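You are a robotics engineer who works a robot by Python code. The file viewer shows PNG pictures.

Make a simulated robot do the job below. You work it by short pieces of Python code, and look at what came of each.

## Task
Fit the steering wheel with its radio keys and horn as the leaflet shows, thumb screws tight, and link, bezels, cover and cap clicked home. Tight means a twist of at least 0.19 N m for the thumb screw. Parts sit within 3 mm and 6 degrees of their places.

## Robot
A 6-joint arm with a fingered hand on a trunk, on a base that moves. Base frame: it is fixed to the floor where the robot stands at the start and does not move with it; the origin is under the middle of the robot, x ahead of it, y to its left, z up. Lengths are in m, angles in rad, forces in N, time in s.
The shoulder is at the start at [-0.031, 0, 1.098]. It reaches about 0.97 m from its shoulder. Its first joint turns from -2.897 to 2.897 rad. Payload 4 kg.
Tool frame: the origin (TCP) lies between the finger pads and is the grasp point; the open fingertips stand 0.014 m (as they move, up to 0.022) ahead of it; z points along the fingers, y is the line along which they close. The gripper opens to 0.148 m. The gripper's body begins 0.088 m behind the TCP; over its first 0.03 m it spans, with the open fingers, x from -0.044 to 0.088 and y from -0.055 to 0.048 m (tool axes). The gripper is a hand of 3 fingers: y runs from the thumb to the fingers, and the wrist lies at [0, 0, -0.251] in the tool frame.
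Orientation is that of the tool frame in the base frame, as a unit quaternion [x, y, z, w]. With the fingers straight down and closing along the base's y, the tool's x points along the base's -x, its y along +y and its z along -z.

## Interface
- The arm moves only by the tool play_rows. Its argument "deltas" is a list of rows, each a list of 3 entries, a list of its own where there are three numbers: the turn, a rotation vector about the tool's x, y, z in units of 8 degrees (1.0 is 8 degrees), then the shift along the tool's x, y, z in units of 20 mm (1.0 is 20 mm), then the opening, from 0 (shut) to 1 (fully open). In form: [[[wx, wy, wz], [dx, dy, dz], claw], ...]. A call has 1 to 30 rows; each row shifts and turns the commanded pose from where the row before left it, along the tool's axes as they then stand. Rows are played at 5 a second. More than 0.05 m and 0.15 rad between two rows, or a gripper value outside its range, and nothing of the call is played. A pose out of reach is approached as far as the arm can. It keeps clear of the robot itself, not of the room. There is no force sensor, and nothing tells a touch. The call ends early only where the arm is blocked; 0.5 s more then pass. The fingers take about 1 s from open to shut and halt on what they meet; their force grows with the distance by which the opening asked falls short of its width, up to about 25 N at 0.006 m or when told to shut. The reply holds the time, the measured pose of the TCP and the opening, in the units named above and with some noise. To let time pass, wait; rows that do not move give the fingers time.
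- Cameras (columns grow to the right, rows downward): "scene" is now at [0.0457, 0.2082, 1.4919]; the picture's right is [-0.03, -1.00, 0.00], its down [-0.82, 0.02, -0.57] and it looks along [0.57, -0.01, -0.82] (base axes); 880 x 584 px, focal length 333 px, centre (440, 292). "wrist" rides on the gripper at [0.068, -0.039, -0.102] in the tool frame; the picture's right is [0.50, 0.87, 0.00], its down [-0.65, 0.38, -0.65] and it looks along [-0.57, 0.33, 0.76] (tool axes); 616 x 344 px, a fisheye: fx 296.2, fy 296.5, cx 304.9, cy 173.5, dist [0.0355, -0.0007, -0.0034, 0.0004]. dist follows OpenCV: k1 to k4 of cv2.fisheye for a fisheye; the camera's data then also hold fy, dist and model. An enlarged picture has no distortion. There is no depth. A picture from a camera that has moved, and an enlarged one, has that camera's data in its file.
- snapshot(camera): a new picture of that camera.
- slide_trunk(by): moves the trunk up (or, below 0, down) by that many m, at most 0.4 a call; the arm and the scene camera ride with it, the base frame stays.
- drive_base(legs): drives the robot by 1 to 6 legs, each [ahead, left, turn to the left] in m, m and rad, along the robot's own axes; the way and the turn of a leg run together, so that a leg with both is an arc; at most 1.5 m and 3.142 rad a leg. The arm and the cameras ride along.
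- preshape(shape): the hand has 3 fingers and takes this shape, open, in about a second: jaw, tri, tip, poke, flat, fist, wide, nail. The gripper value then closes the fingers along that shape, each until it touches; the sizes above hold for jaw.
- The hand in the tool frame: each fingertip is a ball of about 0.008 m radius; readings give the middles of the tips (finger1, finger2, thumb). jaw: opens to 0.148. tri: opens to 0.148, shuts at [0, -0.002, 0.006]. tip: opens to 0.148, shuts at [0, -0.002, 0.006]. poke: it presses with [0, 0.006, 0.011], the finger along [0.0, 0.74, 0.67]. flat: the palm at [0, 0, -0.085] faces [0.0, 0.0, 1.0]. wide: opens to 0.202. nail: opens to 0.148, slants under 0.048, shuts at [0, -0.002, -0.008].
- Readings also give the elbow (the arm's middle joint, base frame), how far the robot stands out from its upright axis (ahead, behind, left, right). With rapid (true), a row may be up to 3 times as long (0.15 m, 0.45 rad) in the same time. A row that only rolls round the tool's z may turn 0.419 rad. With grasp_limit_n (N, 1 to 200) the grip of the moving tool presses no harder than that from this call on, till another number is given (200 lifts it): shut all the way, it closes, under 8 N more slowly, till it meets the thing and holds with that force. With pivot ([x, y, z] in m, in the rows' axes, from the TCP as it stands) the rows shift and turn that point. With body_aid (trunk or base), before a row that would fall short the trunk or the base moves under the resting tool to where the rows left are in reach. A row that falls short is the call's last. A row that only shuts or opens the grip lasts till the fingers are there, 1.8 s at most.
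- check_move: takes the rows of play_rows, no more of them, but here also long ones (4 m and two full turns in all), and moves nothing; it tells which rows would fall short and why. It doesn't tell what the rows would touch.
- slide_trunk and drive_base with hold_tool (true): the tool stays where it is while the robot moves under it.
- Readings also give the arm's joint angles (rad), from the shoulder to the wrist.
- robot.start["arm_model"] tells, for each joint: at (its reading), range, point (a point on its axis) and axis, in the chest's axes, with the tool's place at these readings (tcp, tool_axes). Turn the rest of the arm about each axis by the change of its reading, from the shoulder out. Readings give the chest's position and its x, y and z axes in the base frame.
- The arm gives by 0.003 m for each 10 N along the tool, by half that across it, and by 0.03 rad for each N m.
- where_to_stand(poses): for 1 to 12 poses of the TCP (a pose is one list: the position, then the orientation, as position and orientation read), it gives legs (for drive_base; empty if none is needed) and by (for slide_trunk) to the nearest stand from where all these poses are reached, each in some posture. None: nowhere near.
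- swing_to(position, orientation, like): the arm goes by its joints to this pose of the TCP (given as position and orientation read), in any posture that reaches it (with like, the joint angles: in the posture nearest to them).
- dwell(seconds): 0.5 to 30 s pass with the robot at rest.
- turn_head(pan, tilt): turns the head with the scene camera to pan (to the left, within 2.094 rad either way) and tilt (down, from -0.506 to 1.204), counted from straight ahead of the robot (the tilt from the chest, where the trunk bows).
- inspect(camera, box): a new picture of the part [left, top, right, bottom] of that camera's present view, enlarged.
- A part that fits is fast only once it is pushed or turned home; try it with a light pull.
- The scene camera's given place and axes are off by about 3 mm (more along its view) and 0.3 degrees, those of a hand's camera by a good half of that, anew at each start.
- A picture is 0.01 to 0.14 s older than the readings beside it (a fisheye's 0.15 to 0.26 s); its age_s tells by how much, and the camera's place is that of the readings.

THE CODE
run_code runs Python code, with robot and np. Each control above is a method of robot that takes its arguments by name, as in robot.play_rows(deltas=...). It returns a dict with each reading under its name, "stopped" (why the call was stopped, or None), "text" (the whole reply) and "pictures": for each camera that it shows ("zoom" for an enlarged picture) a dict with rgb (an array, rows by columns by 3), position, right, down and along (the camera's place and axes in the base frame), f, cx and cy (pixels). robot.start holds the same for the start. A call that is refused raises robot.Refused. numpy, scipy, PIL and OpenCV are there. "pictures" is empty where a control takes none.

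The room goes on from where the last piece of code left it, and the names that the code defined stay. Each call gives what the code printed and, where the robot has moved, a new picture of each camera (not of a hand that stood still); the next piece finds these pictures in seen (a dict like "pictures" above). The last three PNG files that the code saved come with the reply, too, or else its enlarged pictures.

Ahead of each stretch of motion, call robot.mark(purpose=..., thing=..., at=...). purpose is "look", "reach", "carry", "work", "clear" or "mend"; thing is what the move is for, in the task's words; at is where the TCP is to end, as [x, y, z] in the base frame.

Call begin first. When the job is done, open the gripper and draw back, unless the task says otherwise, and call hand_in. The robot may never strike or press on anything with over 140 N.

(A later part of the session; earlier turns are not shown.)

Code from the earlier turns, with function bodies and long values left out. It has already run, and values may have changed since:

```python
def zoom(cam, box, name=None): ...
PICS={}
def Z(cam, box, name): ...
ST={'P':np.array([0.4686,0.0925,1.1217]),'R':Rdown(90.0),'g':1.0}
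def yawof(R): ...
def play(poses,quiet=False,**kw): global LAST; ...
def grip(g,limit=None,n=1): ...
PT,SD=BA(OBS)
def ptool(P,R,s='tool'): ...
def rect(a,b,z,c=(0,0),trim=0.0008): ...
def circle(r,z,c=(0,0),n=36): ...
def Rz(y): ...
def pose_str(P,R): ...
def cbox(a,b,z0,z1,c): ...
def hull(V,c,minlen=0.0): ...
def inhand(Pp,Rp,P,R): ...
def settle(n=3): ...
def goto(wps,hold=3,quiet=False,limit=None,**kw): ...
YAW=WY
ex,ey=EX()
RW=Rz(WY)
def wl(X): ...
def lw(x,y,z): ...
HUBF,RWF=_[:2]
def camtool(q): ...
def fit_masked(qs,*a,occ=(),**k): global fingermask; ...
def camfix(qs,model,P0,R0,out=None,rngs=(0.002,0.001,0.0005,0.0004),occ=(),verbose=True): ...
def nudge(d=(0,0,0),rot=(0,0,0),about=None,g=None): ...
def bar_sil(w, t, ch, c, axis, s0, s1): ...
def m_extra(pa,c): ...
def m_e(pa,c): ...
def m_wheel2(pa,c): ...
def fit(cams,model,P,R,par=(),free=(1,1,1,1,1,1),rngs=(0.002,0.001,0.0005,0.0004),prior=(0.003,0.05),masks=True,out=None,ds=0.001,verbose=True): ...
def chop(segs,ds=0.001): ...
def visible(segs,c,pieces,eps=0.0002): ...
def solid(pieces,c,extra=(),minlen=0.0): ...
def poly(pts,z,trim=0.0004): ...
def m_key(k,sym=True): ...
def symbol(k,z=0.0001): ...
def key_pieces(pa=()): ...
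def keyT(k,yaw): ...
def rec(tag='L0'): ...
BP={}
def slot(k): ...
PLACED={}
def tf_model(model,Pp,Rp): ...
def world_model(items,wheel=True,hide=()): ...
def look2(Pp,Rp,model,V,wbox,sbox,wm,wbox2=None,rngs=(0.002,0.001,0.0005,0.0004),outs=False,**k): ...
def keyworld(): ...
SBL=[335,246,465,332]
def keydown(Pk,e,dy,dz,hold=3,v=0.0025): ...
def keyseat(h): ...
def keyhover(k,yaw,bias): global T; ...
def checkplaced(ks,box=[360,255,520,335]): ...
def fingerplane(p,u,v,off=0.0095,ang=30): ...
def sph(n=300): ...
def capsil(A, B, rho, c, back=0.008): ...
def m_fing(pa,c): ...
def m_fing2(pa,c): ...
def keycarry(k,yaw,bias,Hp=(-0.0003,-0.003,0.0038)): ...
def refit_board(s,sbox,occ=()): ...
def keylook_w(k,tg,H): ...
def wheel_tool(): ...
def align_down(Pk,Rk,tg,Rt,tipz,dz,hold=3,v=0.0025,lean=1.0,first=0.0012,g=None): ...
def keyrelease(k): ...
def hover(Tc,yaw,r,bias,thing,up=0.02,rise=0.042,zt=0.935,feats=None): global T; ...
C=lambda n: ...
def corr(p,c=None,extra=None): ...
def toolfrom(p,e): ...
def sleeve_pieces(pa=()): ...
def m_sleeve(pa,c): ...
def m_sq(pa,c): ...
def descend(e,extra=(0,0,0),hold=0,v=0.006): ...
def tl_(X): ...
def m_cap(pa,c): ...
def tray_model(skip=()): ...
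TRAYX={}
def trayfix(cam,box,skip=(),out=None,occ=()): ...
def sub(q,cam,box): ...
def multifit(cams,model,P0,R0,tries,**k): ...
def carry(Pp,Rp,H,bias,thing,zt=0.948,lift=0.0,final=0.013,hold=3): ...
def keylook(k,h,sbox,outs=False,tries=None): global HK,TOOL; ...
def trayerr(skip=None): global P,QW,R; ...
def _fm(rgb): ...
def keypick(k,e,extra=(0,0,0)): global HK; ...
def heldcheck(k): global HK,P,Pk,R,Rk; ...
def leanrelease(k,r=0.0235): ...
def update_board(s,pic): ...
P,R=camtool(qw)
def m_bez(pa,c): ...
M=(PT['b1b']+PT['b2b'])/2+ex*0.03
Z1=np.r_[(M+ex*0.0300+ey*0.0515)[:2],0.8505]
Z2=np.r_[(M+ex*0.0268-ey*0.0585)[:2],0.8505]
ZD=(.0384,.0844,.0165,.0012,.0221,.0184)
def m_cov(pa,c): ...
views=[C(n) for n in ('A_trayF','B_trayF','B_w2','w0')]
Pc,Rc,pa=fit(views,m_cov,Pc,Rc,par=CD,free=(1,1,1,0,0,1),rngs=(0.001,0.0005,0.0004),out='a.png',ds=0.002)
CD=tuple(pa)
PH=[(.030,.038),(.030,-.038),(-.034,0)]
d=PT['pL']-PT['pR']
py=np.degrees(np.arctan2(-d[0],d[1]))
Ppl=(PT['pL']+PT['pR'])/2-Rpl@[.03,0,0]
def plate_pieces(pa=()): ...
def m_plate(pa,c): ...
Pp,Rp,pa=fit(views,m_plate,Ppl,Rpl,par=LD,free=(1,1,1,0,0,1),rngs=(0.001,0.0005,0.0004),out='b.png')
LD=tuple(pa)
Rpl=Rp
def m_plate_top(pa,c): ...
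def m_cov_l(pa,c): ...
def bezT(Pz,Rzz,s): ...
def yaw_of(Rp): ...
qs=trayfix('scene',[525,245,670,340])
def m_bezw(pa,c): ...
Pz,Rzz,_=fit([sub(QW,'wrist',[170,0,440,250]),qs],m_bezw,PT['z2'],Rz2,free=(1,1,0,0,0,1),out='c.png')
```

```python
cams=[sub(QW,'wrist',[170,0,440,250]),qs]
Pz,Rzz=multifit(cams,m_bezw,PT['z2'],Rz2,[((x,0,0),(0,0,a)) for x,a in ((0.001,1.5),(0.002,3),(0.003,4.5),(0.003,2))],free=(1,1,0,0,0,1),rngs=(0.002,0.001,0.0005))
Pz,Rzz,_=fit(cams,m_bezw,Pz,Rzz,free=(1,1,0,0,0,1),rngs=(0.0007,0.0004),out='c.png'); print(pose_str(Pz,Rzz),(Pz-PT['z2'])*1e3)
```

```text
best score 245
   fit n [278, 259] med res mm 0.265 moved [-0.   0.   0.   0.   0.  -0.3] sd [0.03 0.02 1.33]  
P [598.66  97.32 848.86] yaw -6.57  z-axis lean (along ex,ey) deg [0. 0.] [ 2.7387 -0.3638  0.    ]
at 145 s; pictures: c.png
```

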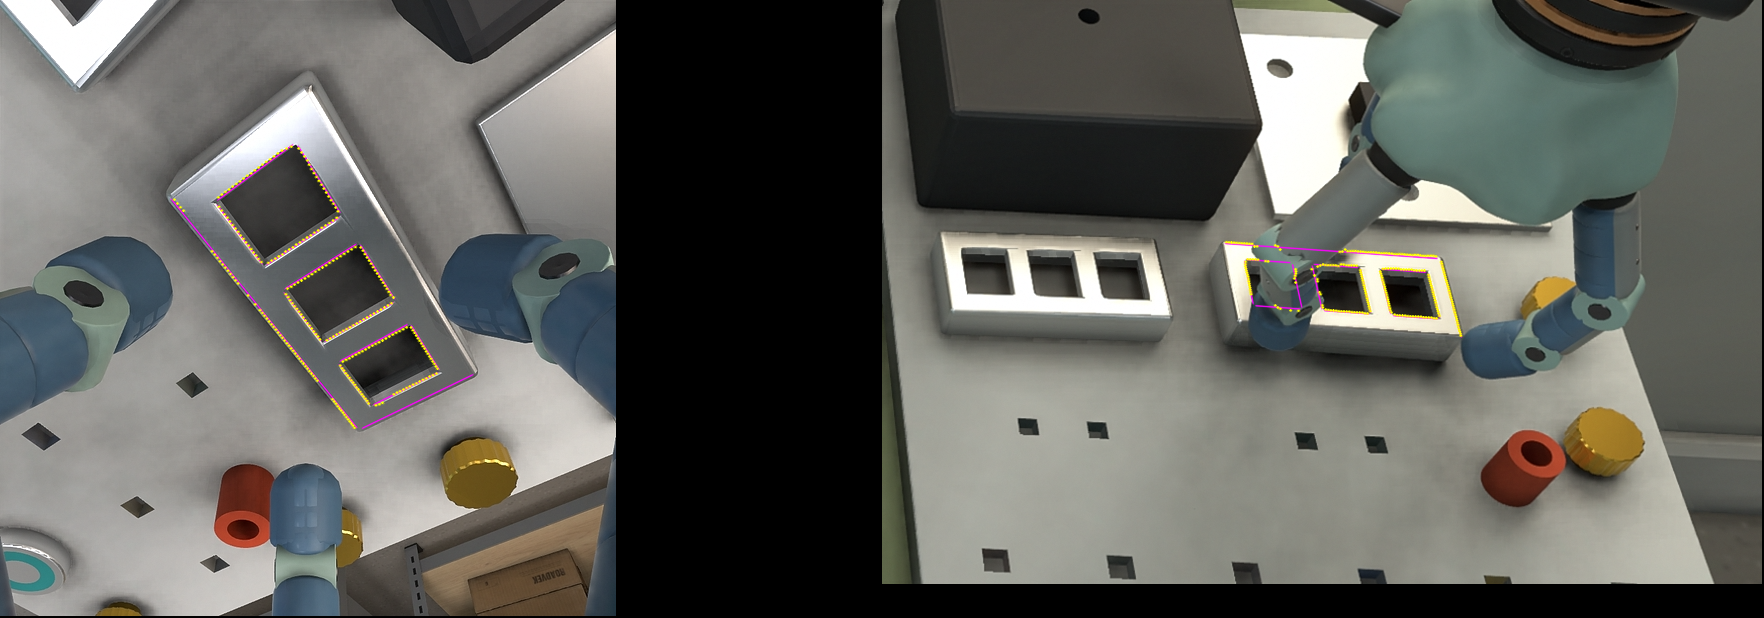

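```python
PT['z2'],Rz2=Pz,Rzz
T=bezT(Pz,Rzz,-1); e=RW.T@(P-T); dyaw=yaw_of(Rzz)-60-yawof(R); print(e*1e3,dyaw)
goto([nudge((-e[0],-e[1],-0.006),(0,0,dyaw)),nudge((-e[0],-e[1],-e[2]),(0,0,dyaw))],v=0.006,w=0.05,vstart=0.004,vend=0.002,acc=0.002,blend=0.002,hold=0,quiet=True)
grip(0.0,limit=6); play(settle(3))
robot.mark(purpose='carry',thing='left bezel',at=lw(-0.01,.103,.018).tolist())
goto([nudge((0,0,0.022))],v=0.007,vstart=0.003,acc=0.003,vend=0.005)
qw=trayfix('wrist',[100,0,520,270]); P,R=camtool(qw); ptool(P,R); qs=trayfix('scene',[525,245,670,340])
cams=[sub(qw,'wrist',[170,0,440,250]),qs]
Pz,Rzz=multifit(cams,m_bezw,PT['z2']+[0,0,0.022],Rz2,[((x,0,0),(0,a,0)) for x in (0,-0.002,0.002) for a in (0,-4,4)],rngs=(0.002,0.001,0.0005),prior=(0.003,0.1))
Pz,Rzz,_=fit(cams,m_bezw,Pz,Rzz,rngs=(0.0007,0.0004),out='c.png'); HZ=inhand(Pz,Rzz,P,R); print(pose_str(Pz,Rzz),HZ[0]*1e3)
```

```text
[-2.88    0.539  24.9748] 3.8982819514476432
t 147.7 cmd [0.5895 0.0967 0.8513] yaw -66.4 | meas-cmd mm [ 0.5  0.3 -2.4] mrad [ 4.  1. -5.] w 0.0507 g 0.0
   tips [[0.0304, 0.0189, 0.0059], [-0.0271, 0.0145, 0.005], [0.0004, -0.0321, 0.005]] q [0.353, 0.63, 0.0, 1.66, 0.086, 0.71, 0.75]
t 148.7 cmd [0.5895 0.0967 0.8513] yaw -66.4 | meas-cmd mm [ 0.5  0.2 -2.2] mrad [ 4.  1. -7.] w 0.0477 g 0.0
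   tips [[0.0327, 0.0175, 0.0065], [-0.0248, 0.0142, 0.0051], [0.0004, -0.0298, 0.0042]] q [0.353, 0.63, 0.0, 1.66, 0.086, 0.71, 0.752]
t 150.5 cmd [0.5895 0.0967 0.8733] yaw -66.4 | meas-cmd mm [-1.  -0.6 -1.3] mrad [ 4.  1. -7.] w 0.049 g 0.0
   tips [[0.032, 0.0173, 0.0059], [-0.0245, 0.0119, 0.0034], [0.0004, -0.0298, 0.0042]] q [0.354, 0.592, 0.0, 1.656, 0.082, 0.752, 0.754]
   fit n [446] med res mm 0.094 moved [ 0.8  0.7  0.6  1.2 -0.3  2. ] sd [0.08 0.05 0.07 0.35 0.47 0.25]  
   tool [588.17  95.22 871.72] yaw -66.86 tilt mrad [2.3 2.9] minus cmd mm [-1.36 -1.51 -1.6 ] mrad [ 2.3  2.9 -7.6]
   fit n [672] med res mm 0.129 moved [-0.2  0.  -0.3  0.3 -0.5  0.4] sd [0.19 0.23 0.26 0.31 0.27 0.2 ]  
   best score 327
   fit n [257, 248] med res mm 0.101 moved [ 0.   0.   0.  -0.3 -0.6 -0.7] sd [0.03 0.03 0.05 1.27 3.4  1.16]  
P [599.59  98.63 872.25] yaw -7.31  z-axis lean (along ex,ey) deg [ 1.92 -0.16] [11.8358  1.3484 -0.5524]
at 151 s; pictures: scene, wrist, c.png
```

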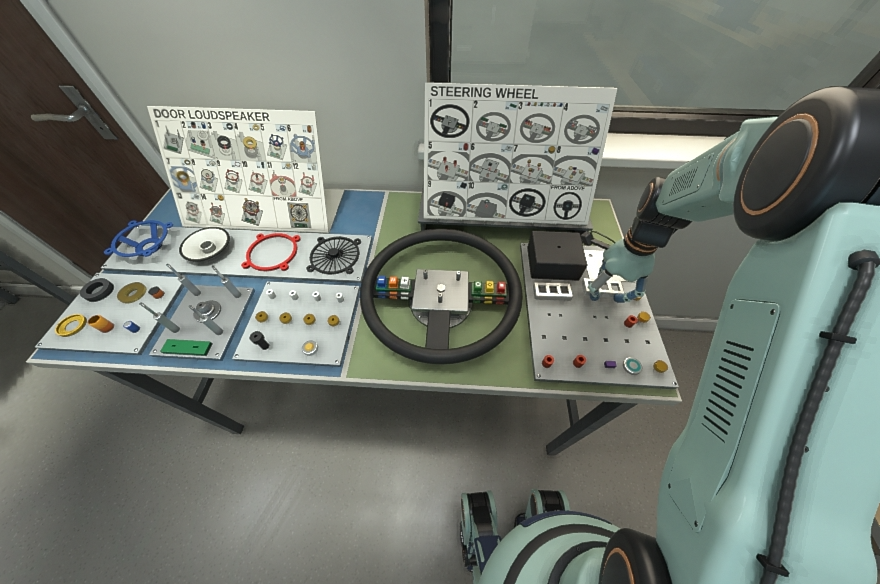

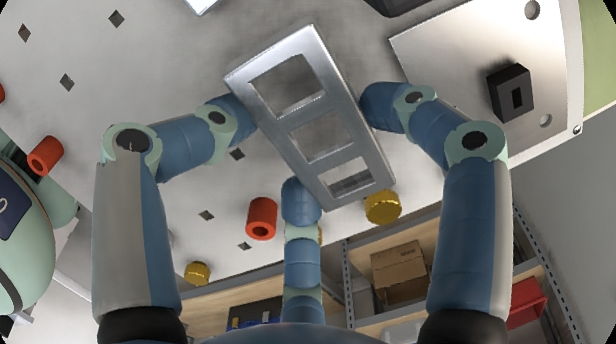

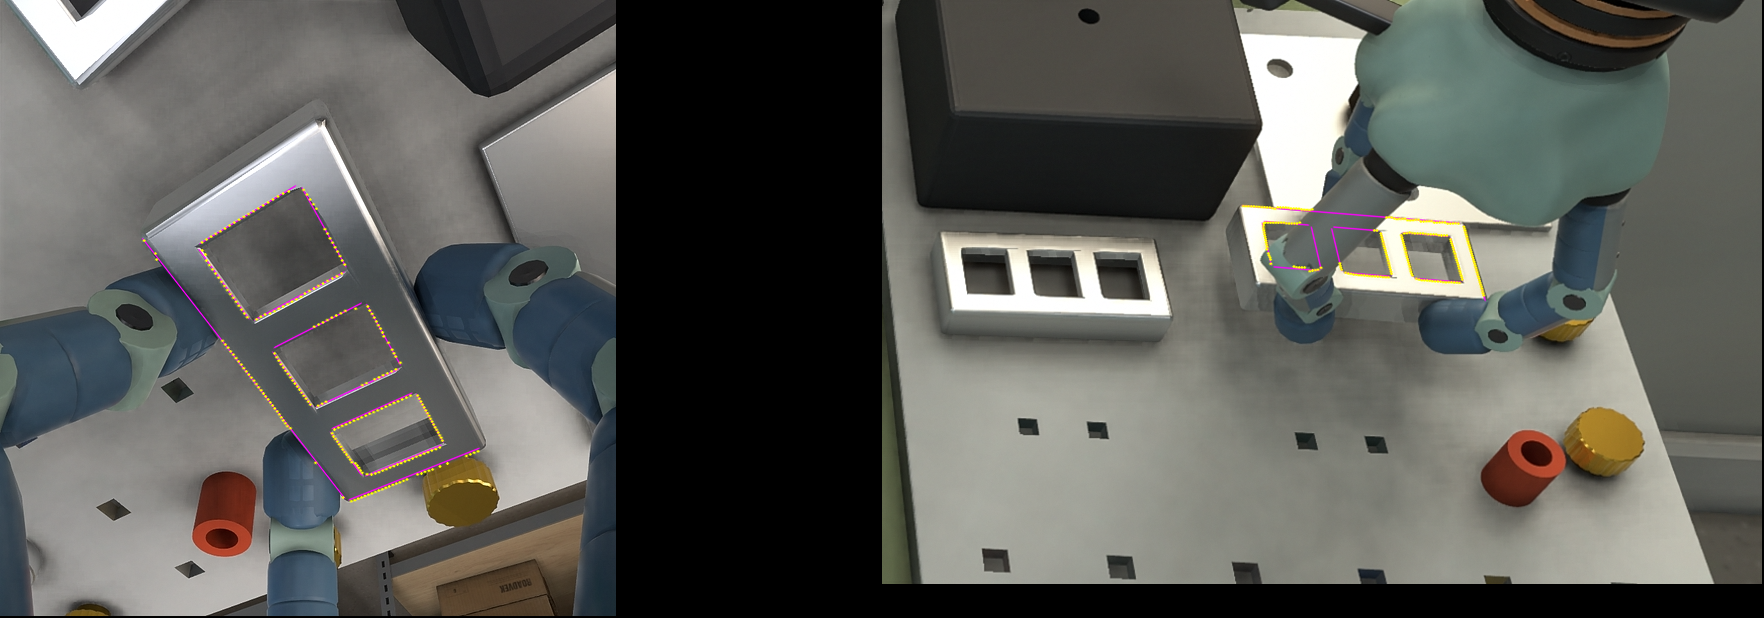

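```python
for k in ('kBl','kOr','kWh'): PLACED[k]=(slot(k)+[0,0,0.0161],BP['L'][1],m_key(k))
ZH=0.0165
def bezseat(s): return np.r_[BP[s][0][:2],BP[s][0][2]-0.0101+ZH]
RZt=Rz(-4.4)
carry(bezseat('L')+[0,0,0.028],RZt,HZ,[-0.0012,-0.001,-0.0014],'left bezel',zt=0.962,final=0.028)
VZ=cbox(ZD[0],ZD[1],-ZD[2],0,0.0005)
def m_bez2(pa,c): return hull(cbox(ZD[0],ZD[1],-ZD[2],0,ZD[3]),c,0.004)+sum((rect(ZD[4],ZD[5],0,(0,y)) for y in (-.026,0,.026)),[])
def partlook(model,V,H,sbox,wm,wbox=[120,0,490,260],wsub=None,outs=False,tries=None,rngs=(0.002,0.001,0.0005),free=(1,1,1,1,1,1),prior=(0.003,0.1),occ2=()):
    qw=corr(zoom('wrist',wbox)); P,R=camtool(qw); occ=[V@(R@H[1]).T+P+R@H[0]]
    qw,=camfix([qw],wm,HUBF,RWF,occ=occ,out='a.png' if outs else None,rngs=(0.003,0.002,0.001,0.0005,0.0004)); P,R=camtool(qw); ptool(P,R)
    qs,=camfix([corr(zoom('scene',sbox))],wm,HUBF,RWF,occ=occ,out='b.png' if outs else None)
    cams=[sub(qw,'wrist',wsub) if wsub else qw,qs]; Pp,Rp=P+R@H[0],R@H[1]
    if tries: Pp,Rp=multifit(cams,model,Pp,Rp,tries,prior=prior,rngs=rngs,free=free); rngs=(0.0007,)
    Pp,Rp,_=fit_masked(cams,model,Pp,Rp,out='c.png',prior=prior,rngs=tuple(rngs)+(0.0004,),free=free,occ=occ2); Hn=inhand(Pp,Rp,P,R)
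    print('   part',pose_str(Pp,Rp),'wheel frame',(wl(Pp)*1e3).round(2),'in hand',(Hn[0]*1e3).round(2))
    global CAMS,TOOL; CAMS=cams; TOOL=(P,R)
    return Pp,Rp,Hn
Pz,Rzz,HZ=partlook(m_bez2,VZ,HZ,SBL,keyworld(),outs=True); print(RW.T@(Pz-bezseat('L'))*1e3)
```

```text
t 155.2 cmd [0.5983 0.5775 0.9186] yaw -64.0 | meas-cmd mm [-0.6 -0.4 -1.6] mrad [ 2.  4. -5.] w 0.0485 g 0.0
   tips [[0.032, 0.0173, 0.0059], [-0.0245, 0.0119, 0.0034], [0.0004, -0.0298, 0.0042]] q [-0.541, 0.641, 0.0, 1.421, -0.119, 0.929, 1.728]
   fit n [699] med res mm 0.128 moved [-0.1 -1.3  0.1 -2.5 -4.6 -0.9] sd [0.15 0.06 0.1  0.38 0.42 0.48]  
   tool [596.24 576.99 917.69] yaw -64.18 tilt mrad [  0.3 -23. ] minus cmd mm [-2.08 -0.49 -0.89] mrad [ 2.2  7.3 -4. ]
   fit n [245] med res mm 0.090 moved [ 0.1  0.3  0.   0.3 -0.2 -0.1] sd [0.27 0.29 0.27 0.4  0.4  0.38]  
   fit n [383, 201] med res mm 0.138 moved [ 0.  -0.9 -0.8  1.1 37.6  1.2] sd [0.03 0.03 0.04 1.89 2.57 0.94]  
   part P [607.51 580.09 917.68] yaw -4.56  z-axis lean (along ex,ey) deg [2.58 0.03] wheel frame [ -0.78 106.95  44.39] in hand [11.49  2.13  0.27]
[-0.7756 -0.4575 27.6142]
at 155 s; pictures: scene, wrist, a.png, b.png, c.png
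```

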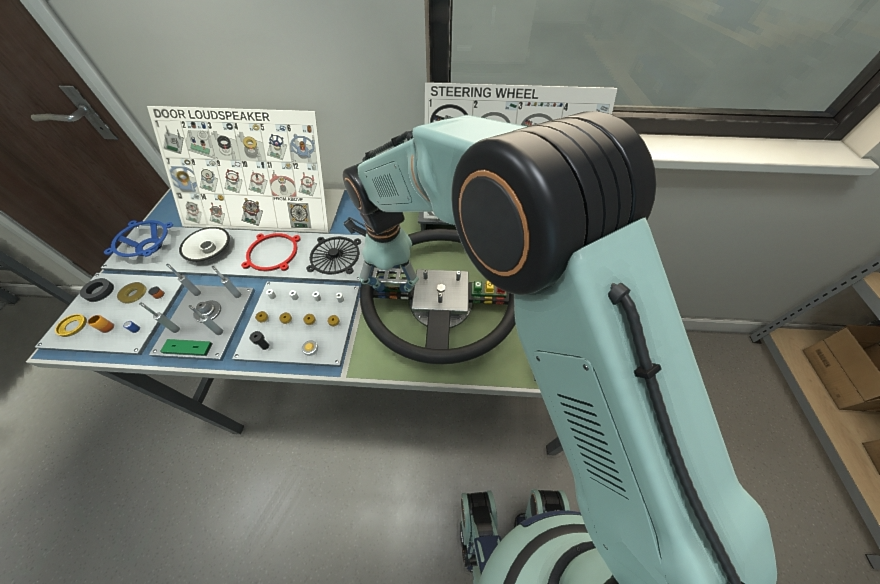

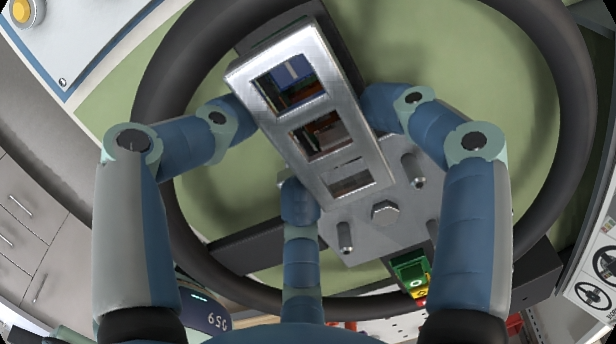

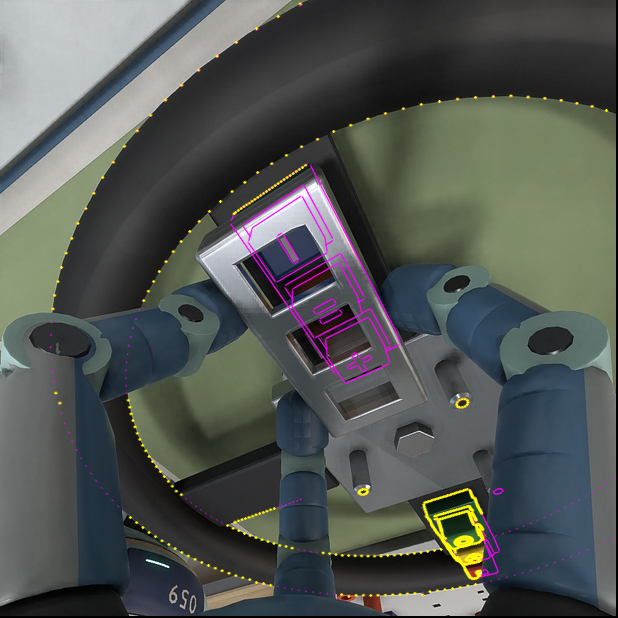

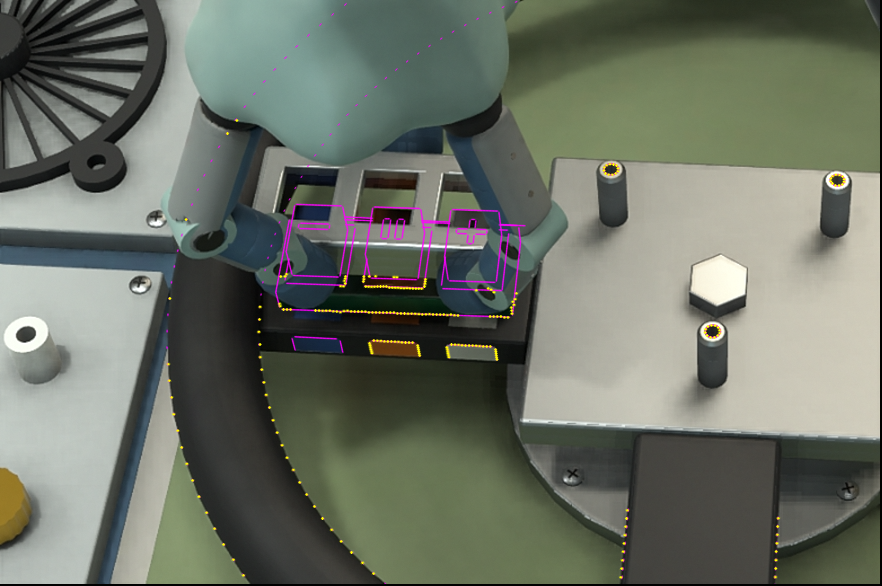

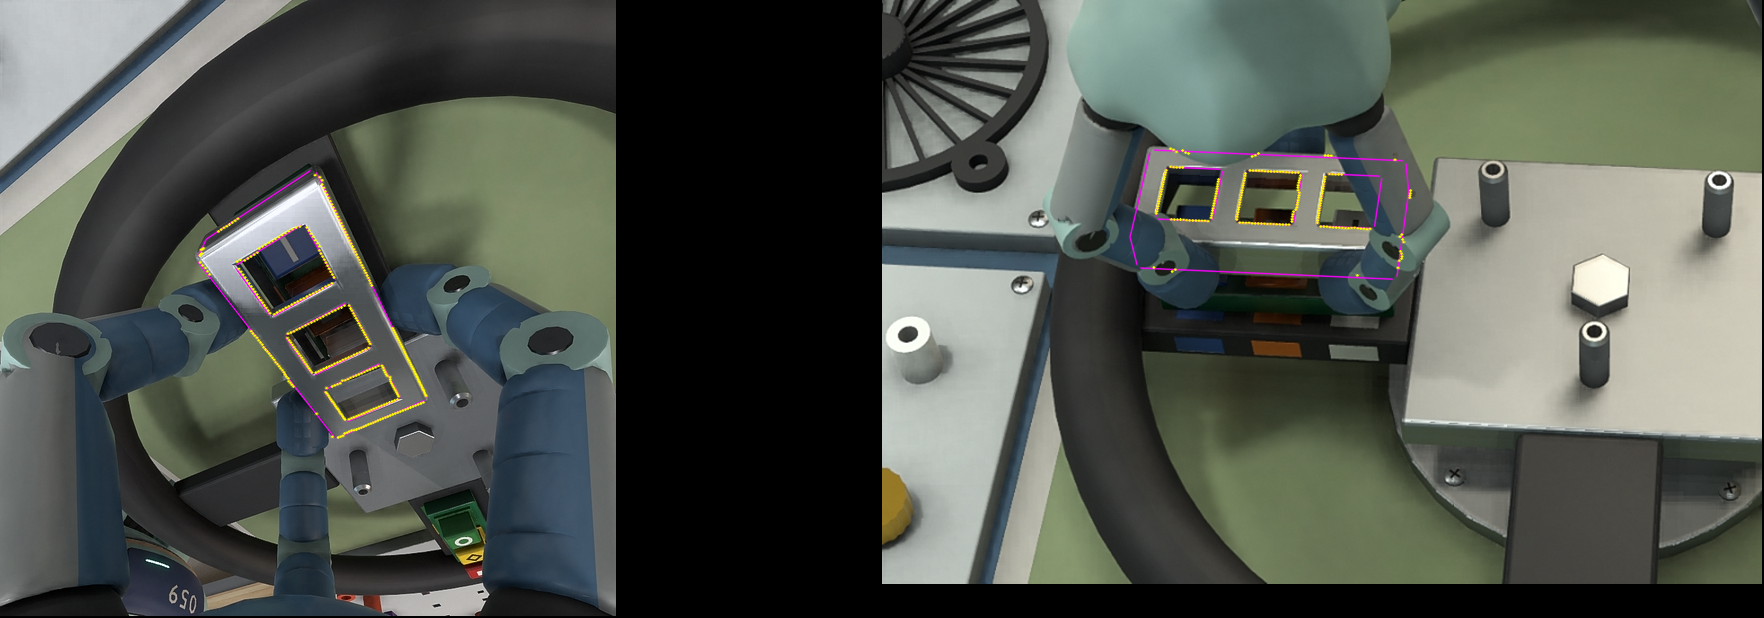

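```python
import inspect as _i
print(pose_str(Pz,Rzz), bezseat('L'), ZD, ZH)
align_down(Pz,Rzz,bezseat('L'),RZt,-0.01,0.0132,lean=0.5)
Pz,Rzz,HZ=partlook(m_bez2,VZ,HZ,SBL,keyworld(),outs=True)
print((RW.T@(Pz-bezseat('L'))*1e3).round(2))
```

```text
P [607.51 580.09 917.68] yaw -4.56  z-axis lean (along ex,ey) deg [2.58 0.03] [0.6083 0.5805 0.8901] (0.0384, 0.0844, 0.0165, 0.0012, 0.0221, 0.0184) 0.0165
t 157.3 cmd [0.5993 0.5778 0.9052] yaw -63.8 | meas-cmd mm [ 0.3 -0.8 -0.3] mrad [ 1. -1.  3.] w 0.0485 g 0.0
   tips [[0.0307, 0.0181, 0.0064], [-0.0241, 0.0113, 0.0046], [0.0004, -0.0298, 0.0042]] q [-0.545, 0.649, 0.0, 1.449, -0.143, 0.869, 1.74]
   fit n [629] med res mm 0.143 moved [ 0.3  0.1 -0.7 -1.3 -4.4 -0.6] sd [0.16 0.07 0.11 0.43 0.49 0.53]  
   tool [597.4  577.05 904.46] yaw -63.69 tilt mrad [  0.3 -49.3] minus cmd mm [-1.95 -0.79 -0.73] mrad [3.5 3.5 2.2]
   fit n [173] med res mm 0.067 moved [ 0.1  0.3  0.   0.2 -0.2  0.1] sd [0.27 0.29 0.27 0.4  0.39 0.39]  
   fit n [405, 190] med res mm 0.191 moved [ -0.2  -0.5   0.   -3.2  -6.4 -17.8] sd [0.03 0.03 0.05 1.84 2.69 0.91]  
   part P [608.48 579.72 904.76] yaw -5.07  z-axis lean (along ex,ey) deg [0.7  0.07] wheel frame [  0.22 106.67  31.47] in hand [11.12  2.52  0.25]
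[ 0.22 -0.74 14.69]
at 157 s; pictures: scene, wrist, a.png, b.png, c.png
```

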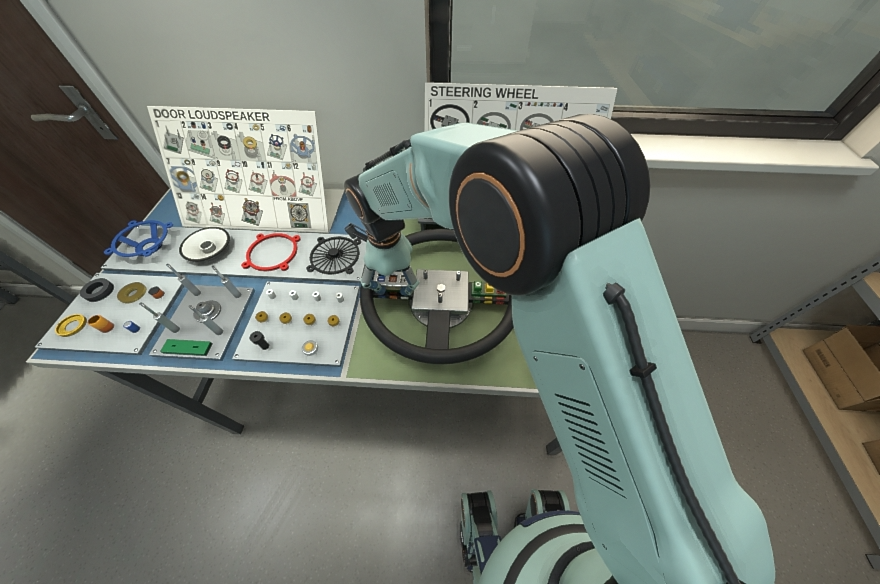

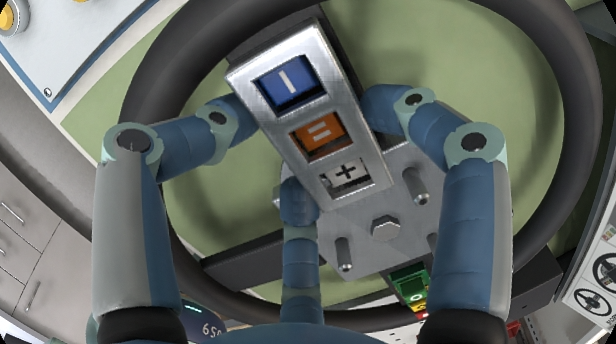

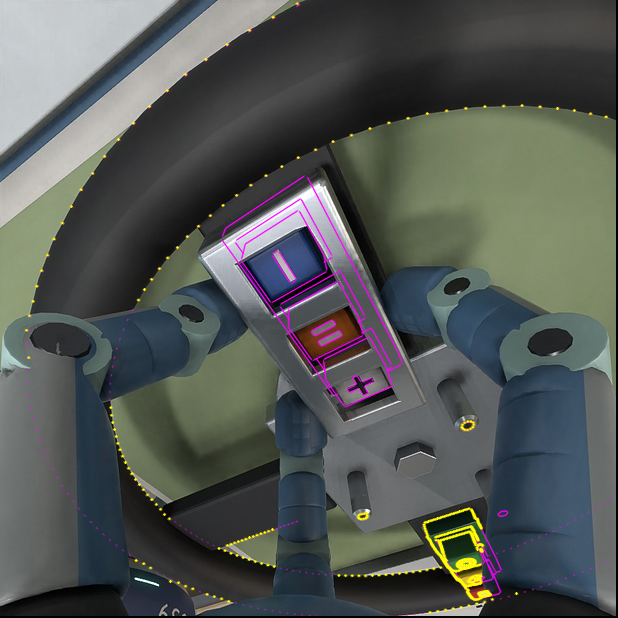

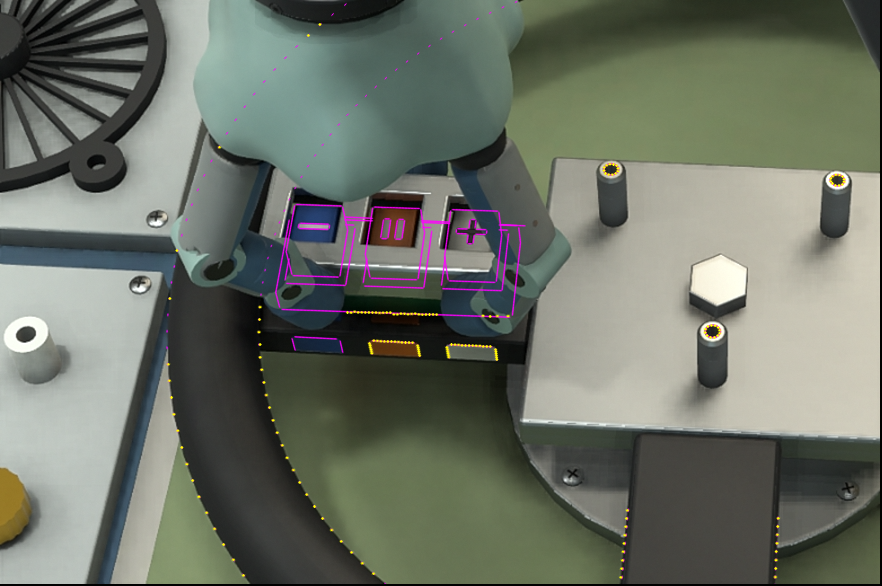

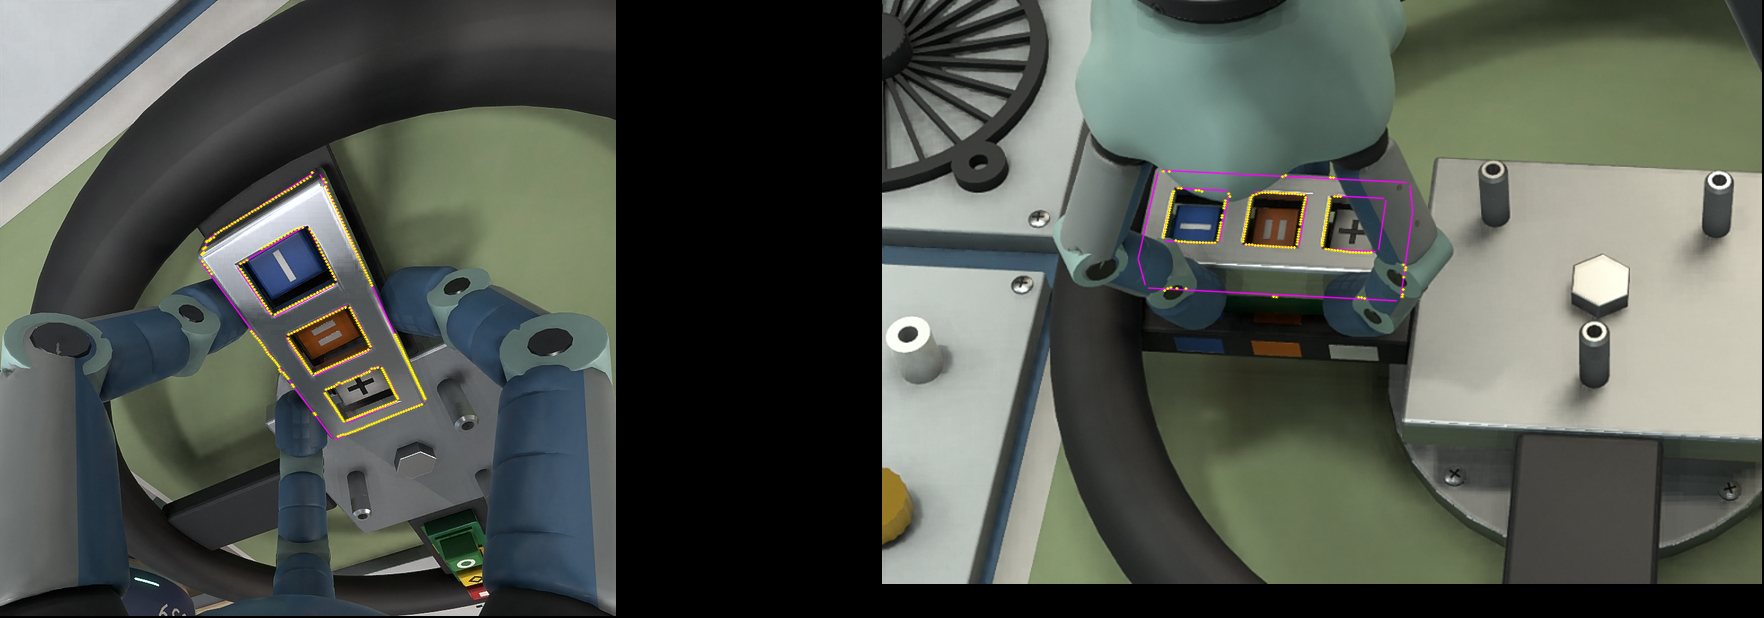

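```python
print(BP['L'][0], yawof(BP['L'][1]) if 'yawof' in globals() else None)
align_down(Pz,Rzz,bezseat('L'),RZt,-0.01,0.0105,lean=0.5,first=0.0008,v=0.002)
Pz,Rzz,HZ=partlook(m_bez2,VZ,HZ,SBL,keyworld(),outs=True)
print((RW.T@(Pz-bezseat('L'))*1e3).round(2))
```

```text
[0.6083 0.5805 0.8837] 86.29263000416458
t 159.2 cmd [0.5993 0.5785 0.8946] yaw -63.2 | meas-cmd mm [-1.4 -0.1 -0. ] mrad [ 3. -5. -1.] w 0.0477 g 0.0
   tips [[0.0322, 0.0178, 0.0061], [-0.0239, 0.013, 0.0048], [0.0002, -0.0293, 0.0044]] q [-0.546, 0.658, 0.0, 1.466, -0.152, 0.836, 1.742]
   fit n [557] med res mm 0.138 moved [ 0.2 -0.3 -0.6 -1.  -3.7 -1. ] sd [0.18 0.07 0.11 0.44 0.54 0.61]  
   tool [597.1  577.65 895.72] yaw -63.26 tilt mrad [  3.2 -59.8] minus cmd mm [-2.16 -0.83  1.09] mrad [ 5.9 -0.9 -1.8]
   fit n [133] med res mm 0.061 moved [ 0.1  0.3  0.   0.4 -0.2 -0.1] sd [0.27 0.29 0.27 0.42 0.4  0.41]  
   fit n [377, 204] med res mm 0.166 moved [  0.2  -0.3  -0.2  34.1 -23.8  17.5] sd [0.03 0.02 0.05 1.67 3.25 1.12]  
   part P [608.31 580.15 895.96] yaw -3.65  z-axis lean (along ex,ey) deg [-1.06 -2.19] wheel frame [  0.02 107.08  22.67] in hand [11.13  2.82  0.44]
[ 0.02 -0.33  5.89]
at 159 s; pictures: scene, wrist, a.png, b.png, c.png
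```

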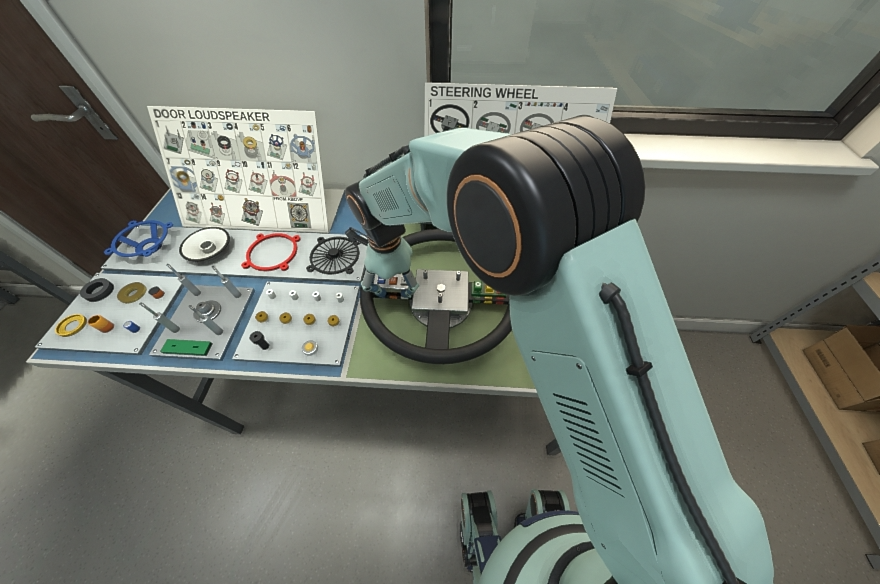

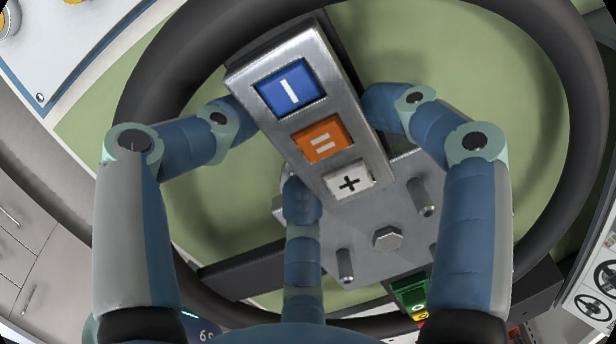

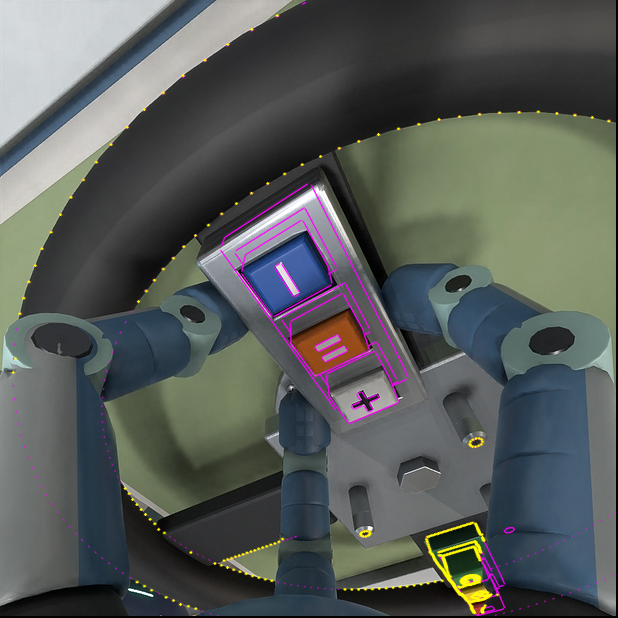

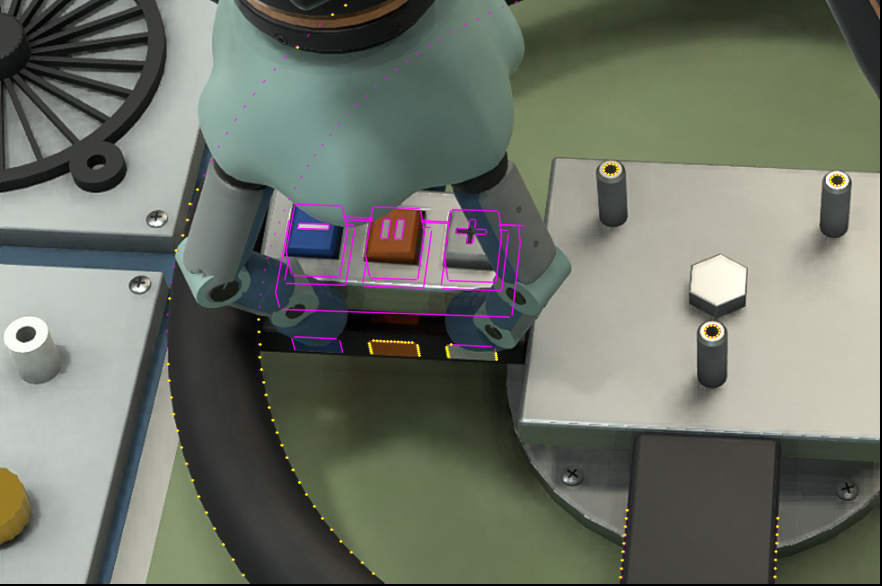

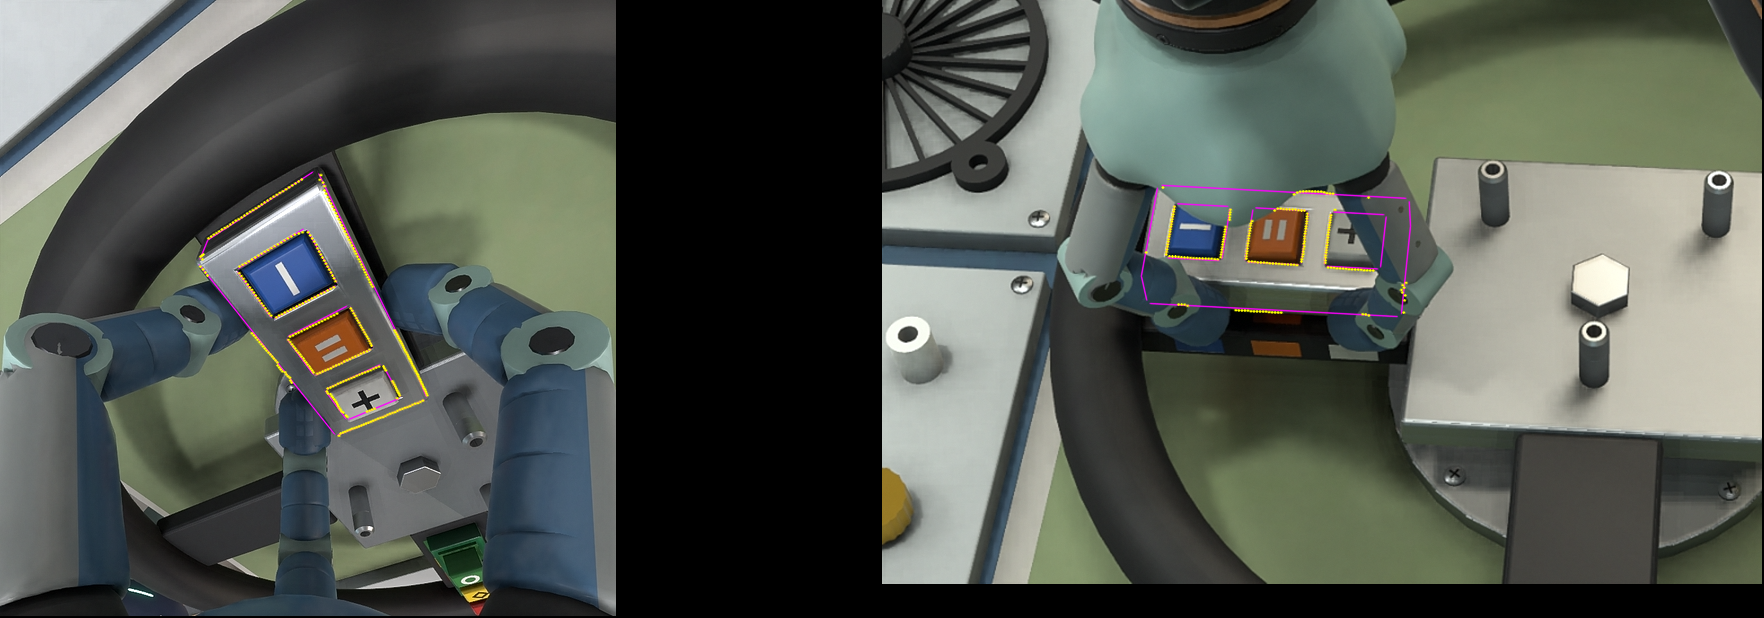

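```python
Pz,Rzz,HZ=partlook(m_bez2,VZ,HZ,SBL,keyworld(),outs=False)
print((RW.T@(Pz-bezseat('L'))*1e3).round(2))
print(SBL)
Z('scene',[355,255,425,310],'a.png'); Z('wrist',[200,0,440,230],'b.png')
```

```text
   fit n [551] med res mm 0.138 moved [ 0.2 -0.3 -0.6 -1.  -3.7 -1. ] sd [0.18 0.07 0.11 0.44 0.54 0.6 ]  
   tool [597.11 577.65 895.72] yaw -63.26 tilt mrad [  3.2 -59.8] minus cmd mm [-2.16 -0.83  1.08] mrad [ 5.8 -0.9 -1.8]
   fit n [134] med res mm 0.065 moved [ 0.1  0.3  0.   0.3 -0.2 -0. ] sd [0.27 0.29 0.27 0.42 0.39 0.41]  
   fit n [376, 201] med res mm 0.166 moved [ 0.   0.   0.  -0.   0.6  0.3] sd [0.03 0.02 0.05 1.68 3.24 1.15]  
   part P [608.32 580.15 895.96] yaw -3.63  z-axis lean (along ex,ey) deg [-1.03 -2.18] wheel frame [  0.02 107.08  22.67] in hand [11.13  2.82  0.43]
[ 0.03 -0.33  5.89]
[335, 246, 465, 332]
at 159 s; pictures: c.png, a.png.png, b.png.png
```

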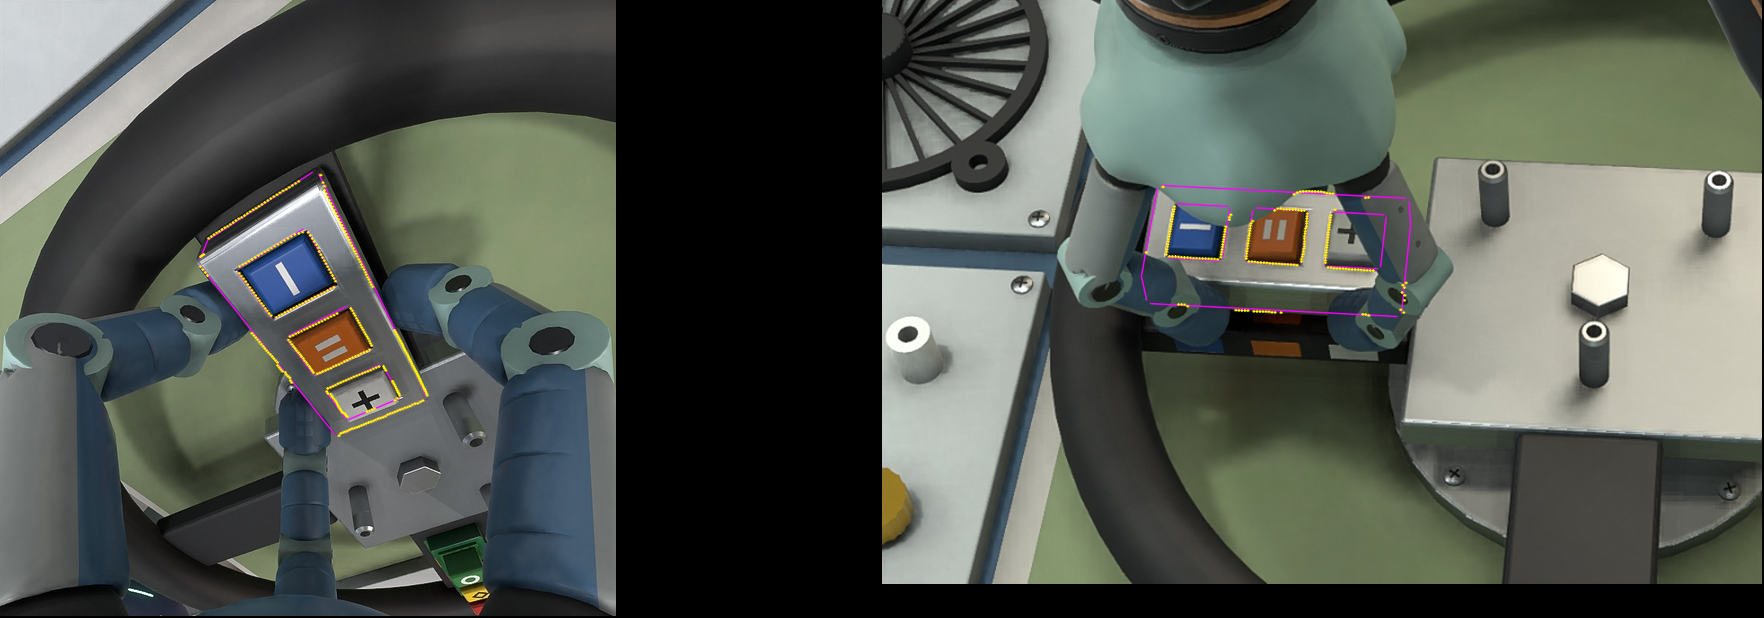

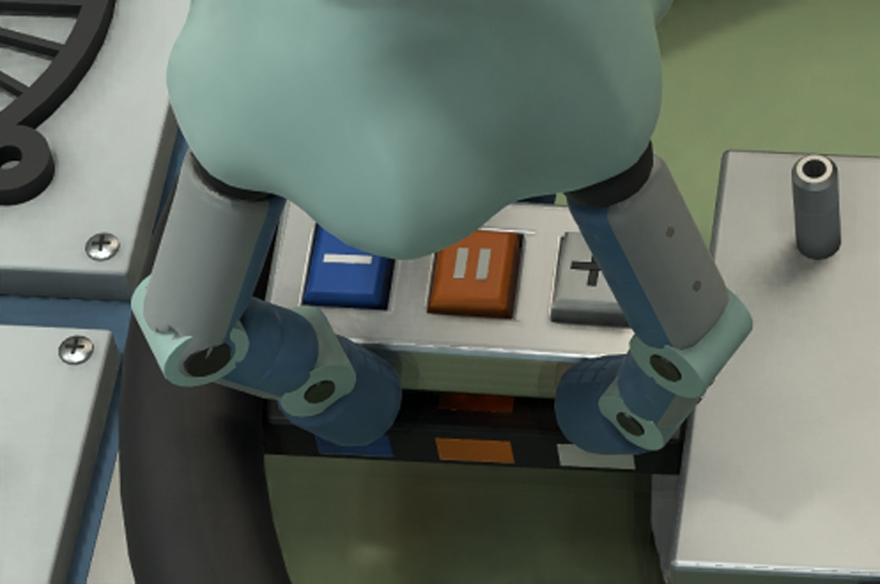

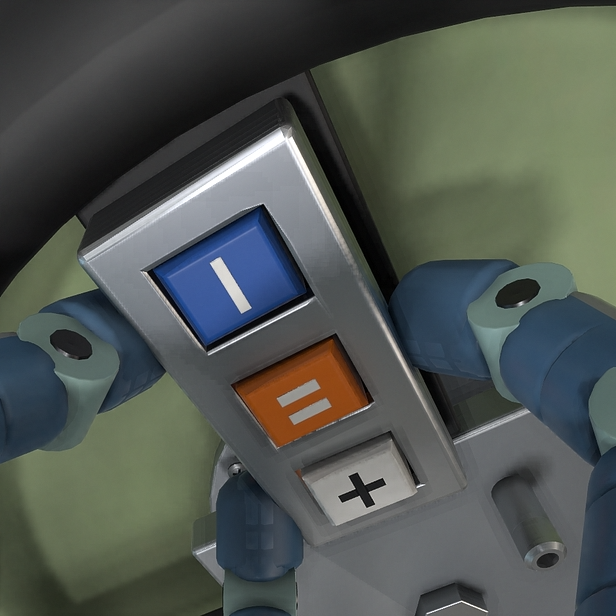

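```python
robot.mark(purpose='work',thing='left bezel',at=(ST['P']-[0,0,0.006]).tolist())
a=nudge((0,0.0002,-0.007))
ps=[(ST['P']+(a[0]-ST['P'])*(i+1)/4,ST['R'],0) for i in range(4)]
play(ps+[ps[-1]]*3,grasp_limit_n=8)
Pz,Rzz,HZ=partlook(m_bez2,VZ,HZ,SBL,keyworld(),outs=False)
print((RW.T@(Pz-bezseat('L'))*1e3).round(2))
Z('scene',[355,255,425,310],'a'); Z('wrist',[200,0,440,230],'b')
```

```text
t 160.7 cmd [0.5993 0.5787 0.8876] yaw -63.2 | meas-cmd mm [-0.8 -1.   3.1] mrad [-0. -8. -3.] w 0.0494 g 0
   tips [[0.0322, 0.0178, 0.0061], [-0.0226, 0.0121, 0.0046], [0.0006, -0.0283, 0.0033]] q [-0.546, 0.663, 0.0, 1.468, -0.157, 0.827, 1.745]
   fit n [525] med res mm 0.164 moved [ 0.4  0.3 -0.9 -2.  -3.4  0.7] sd [0.13 0.07 0.14 0.57 0.78 0.37]  
   tool [597.   577.29 891.73] yaw -63.31 tilt mrad [  1.2 -65.2] minus cmd mm [-2.28 -1.39  4.09] mrad [ 3.9 -6.3 -2.5]
   fit n [138] med res mm 0.078 moved [ 0.1  0.3  0.   0.3 -0.1 -0. ] sd [0.27 0.29 0.27 0.42 0.39 0.42]  
   fit n [348, 188] med res mm 0.180 moved [ 0.4  0.3  2.1 67.  23.1  6.4] sd [0.03 0.03 0.06 1.87 2.91 1.08]  
   part P [608.64 580.07 894.11] yaw -3.34  z-axis lean (along ex,ey) deg [ 0.32 -5.8 ] wheel frame [  0.35 107.03  20.82] in hand [11.76  2.81 -1.62]
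[ 0.35 -0.38  4.05]
at 161 s; pictures: scene, wrist, c.png, a.png, b.png
```

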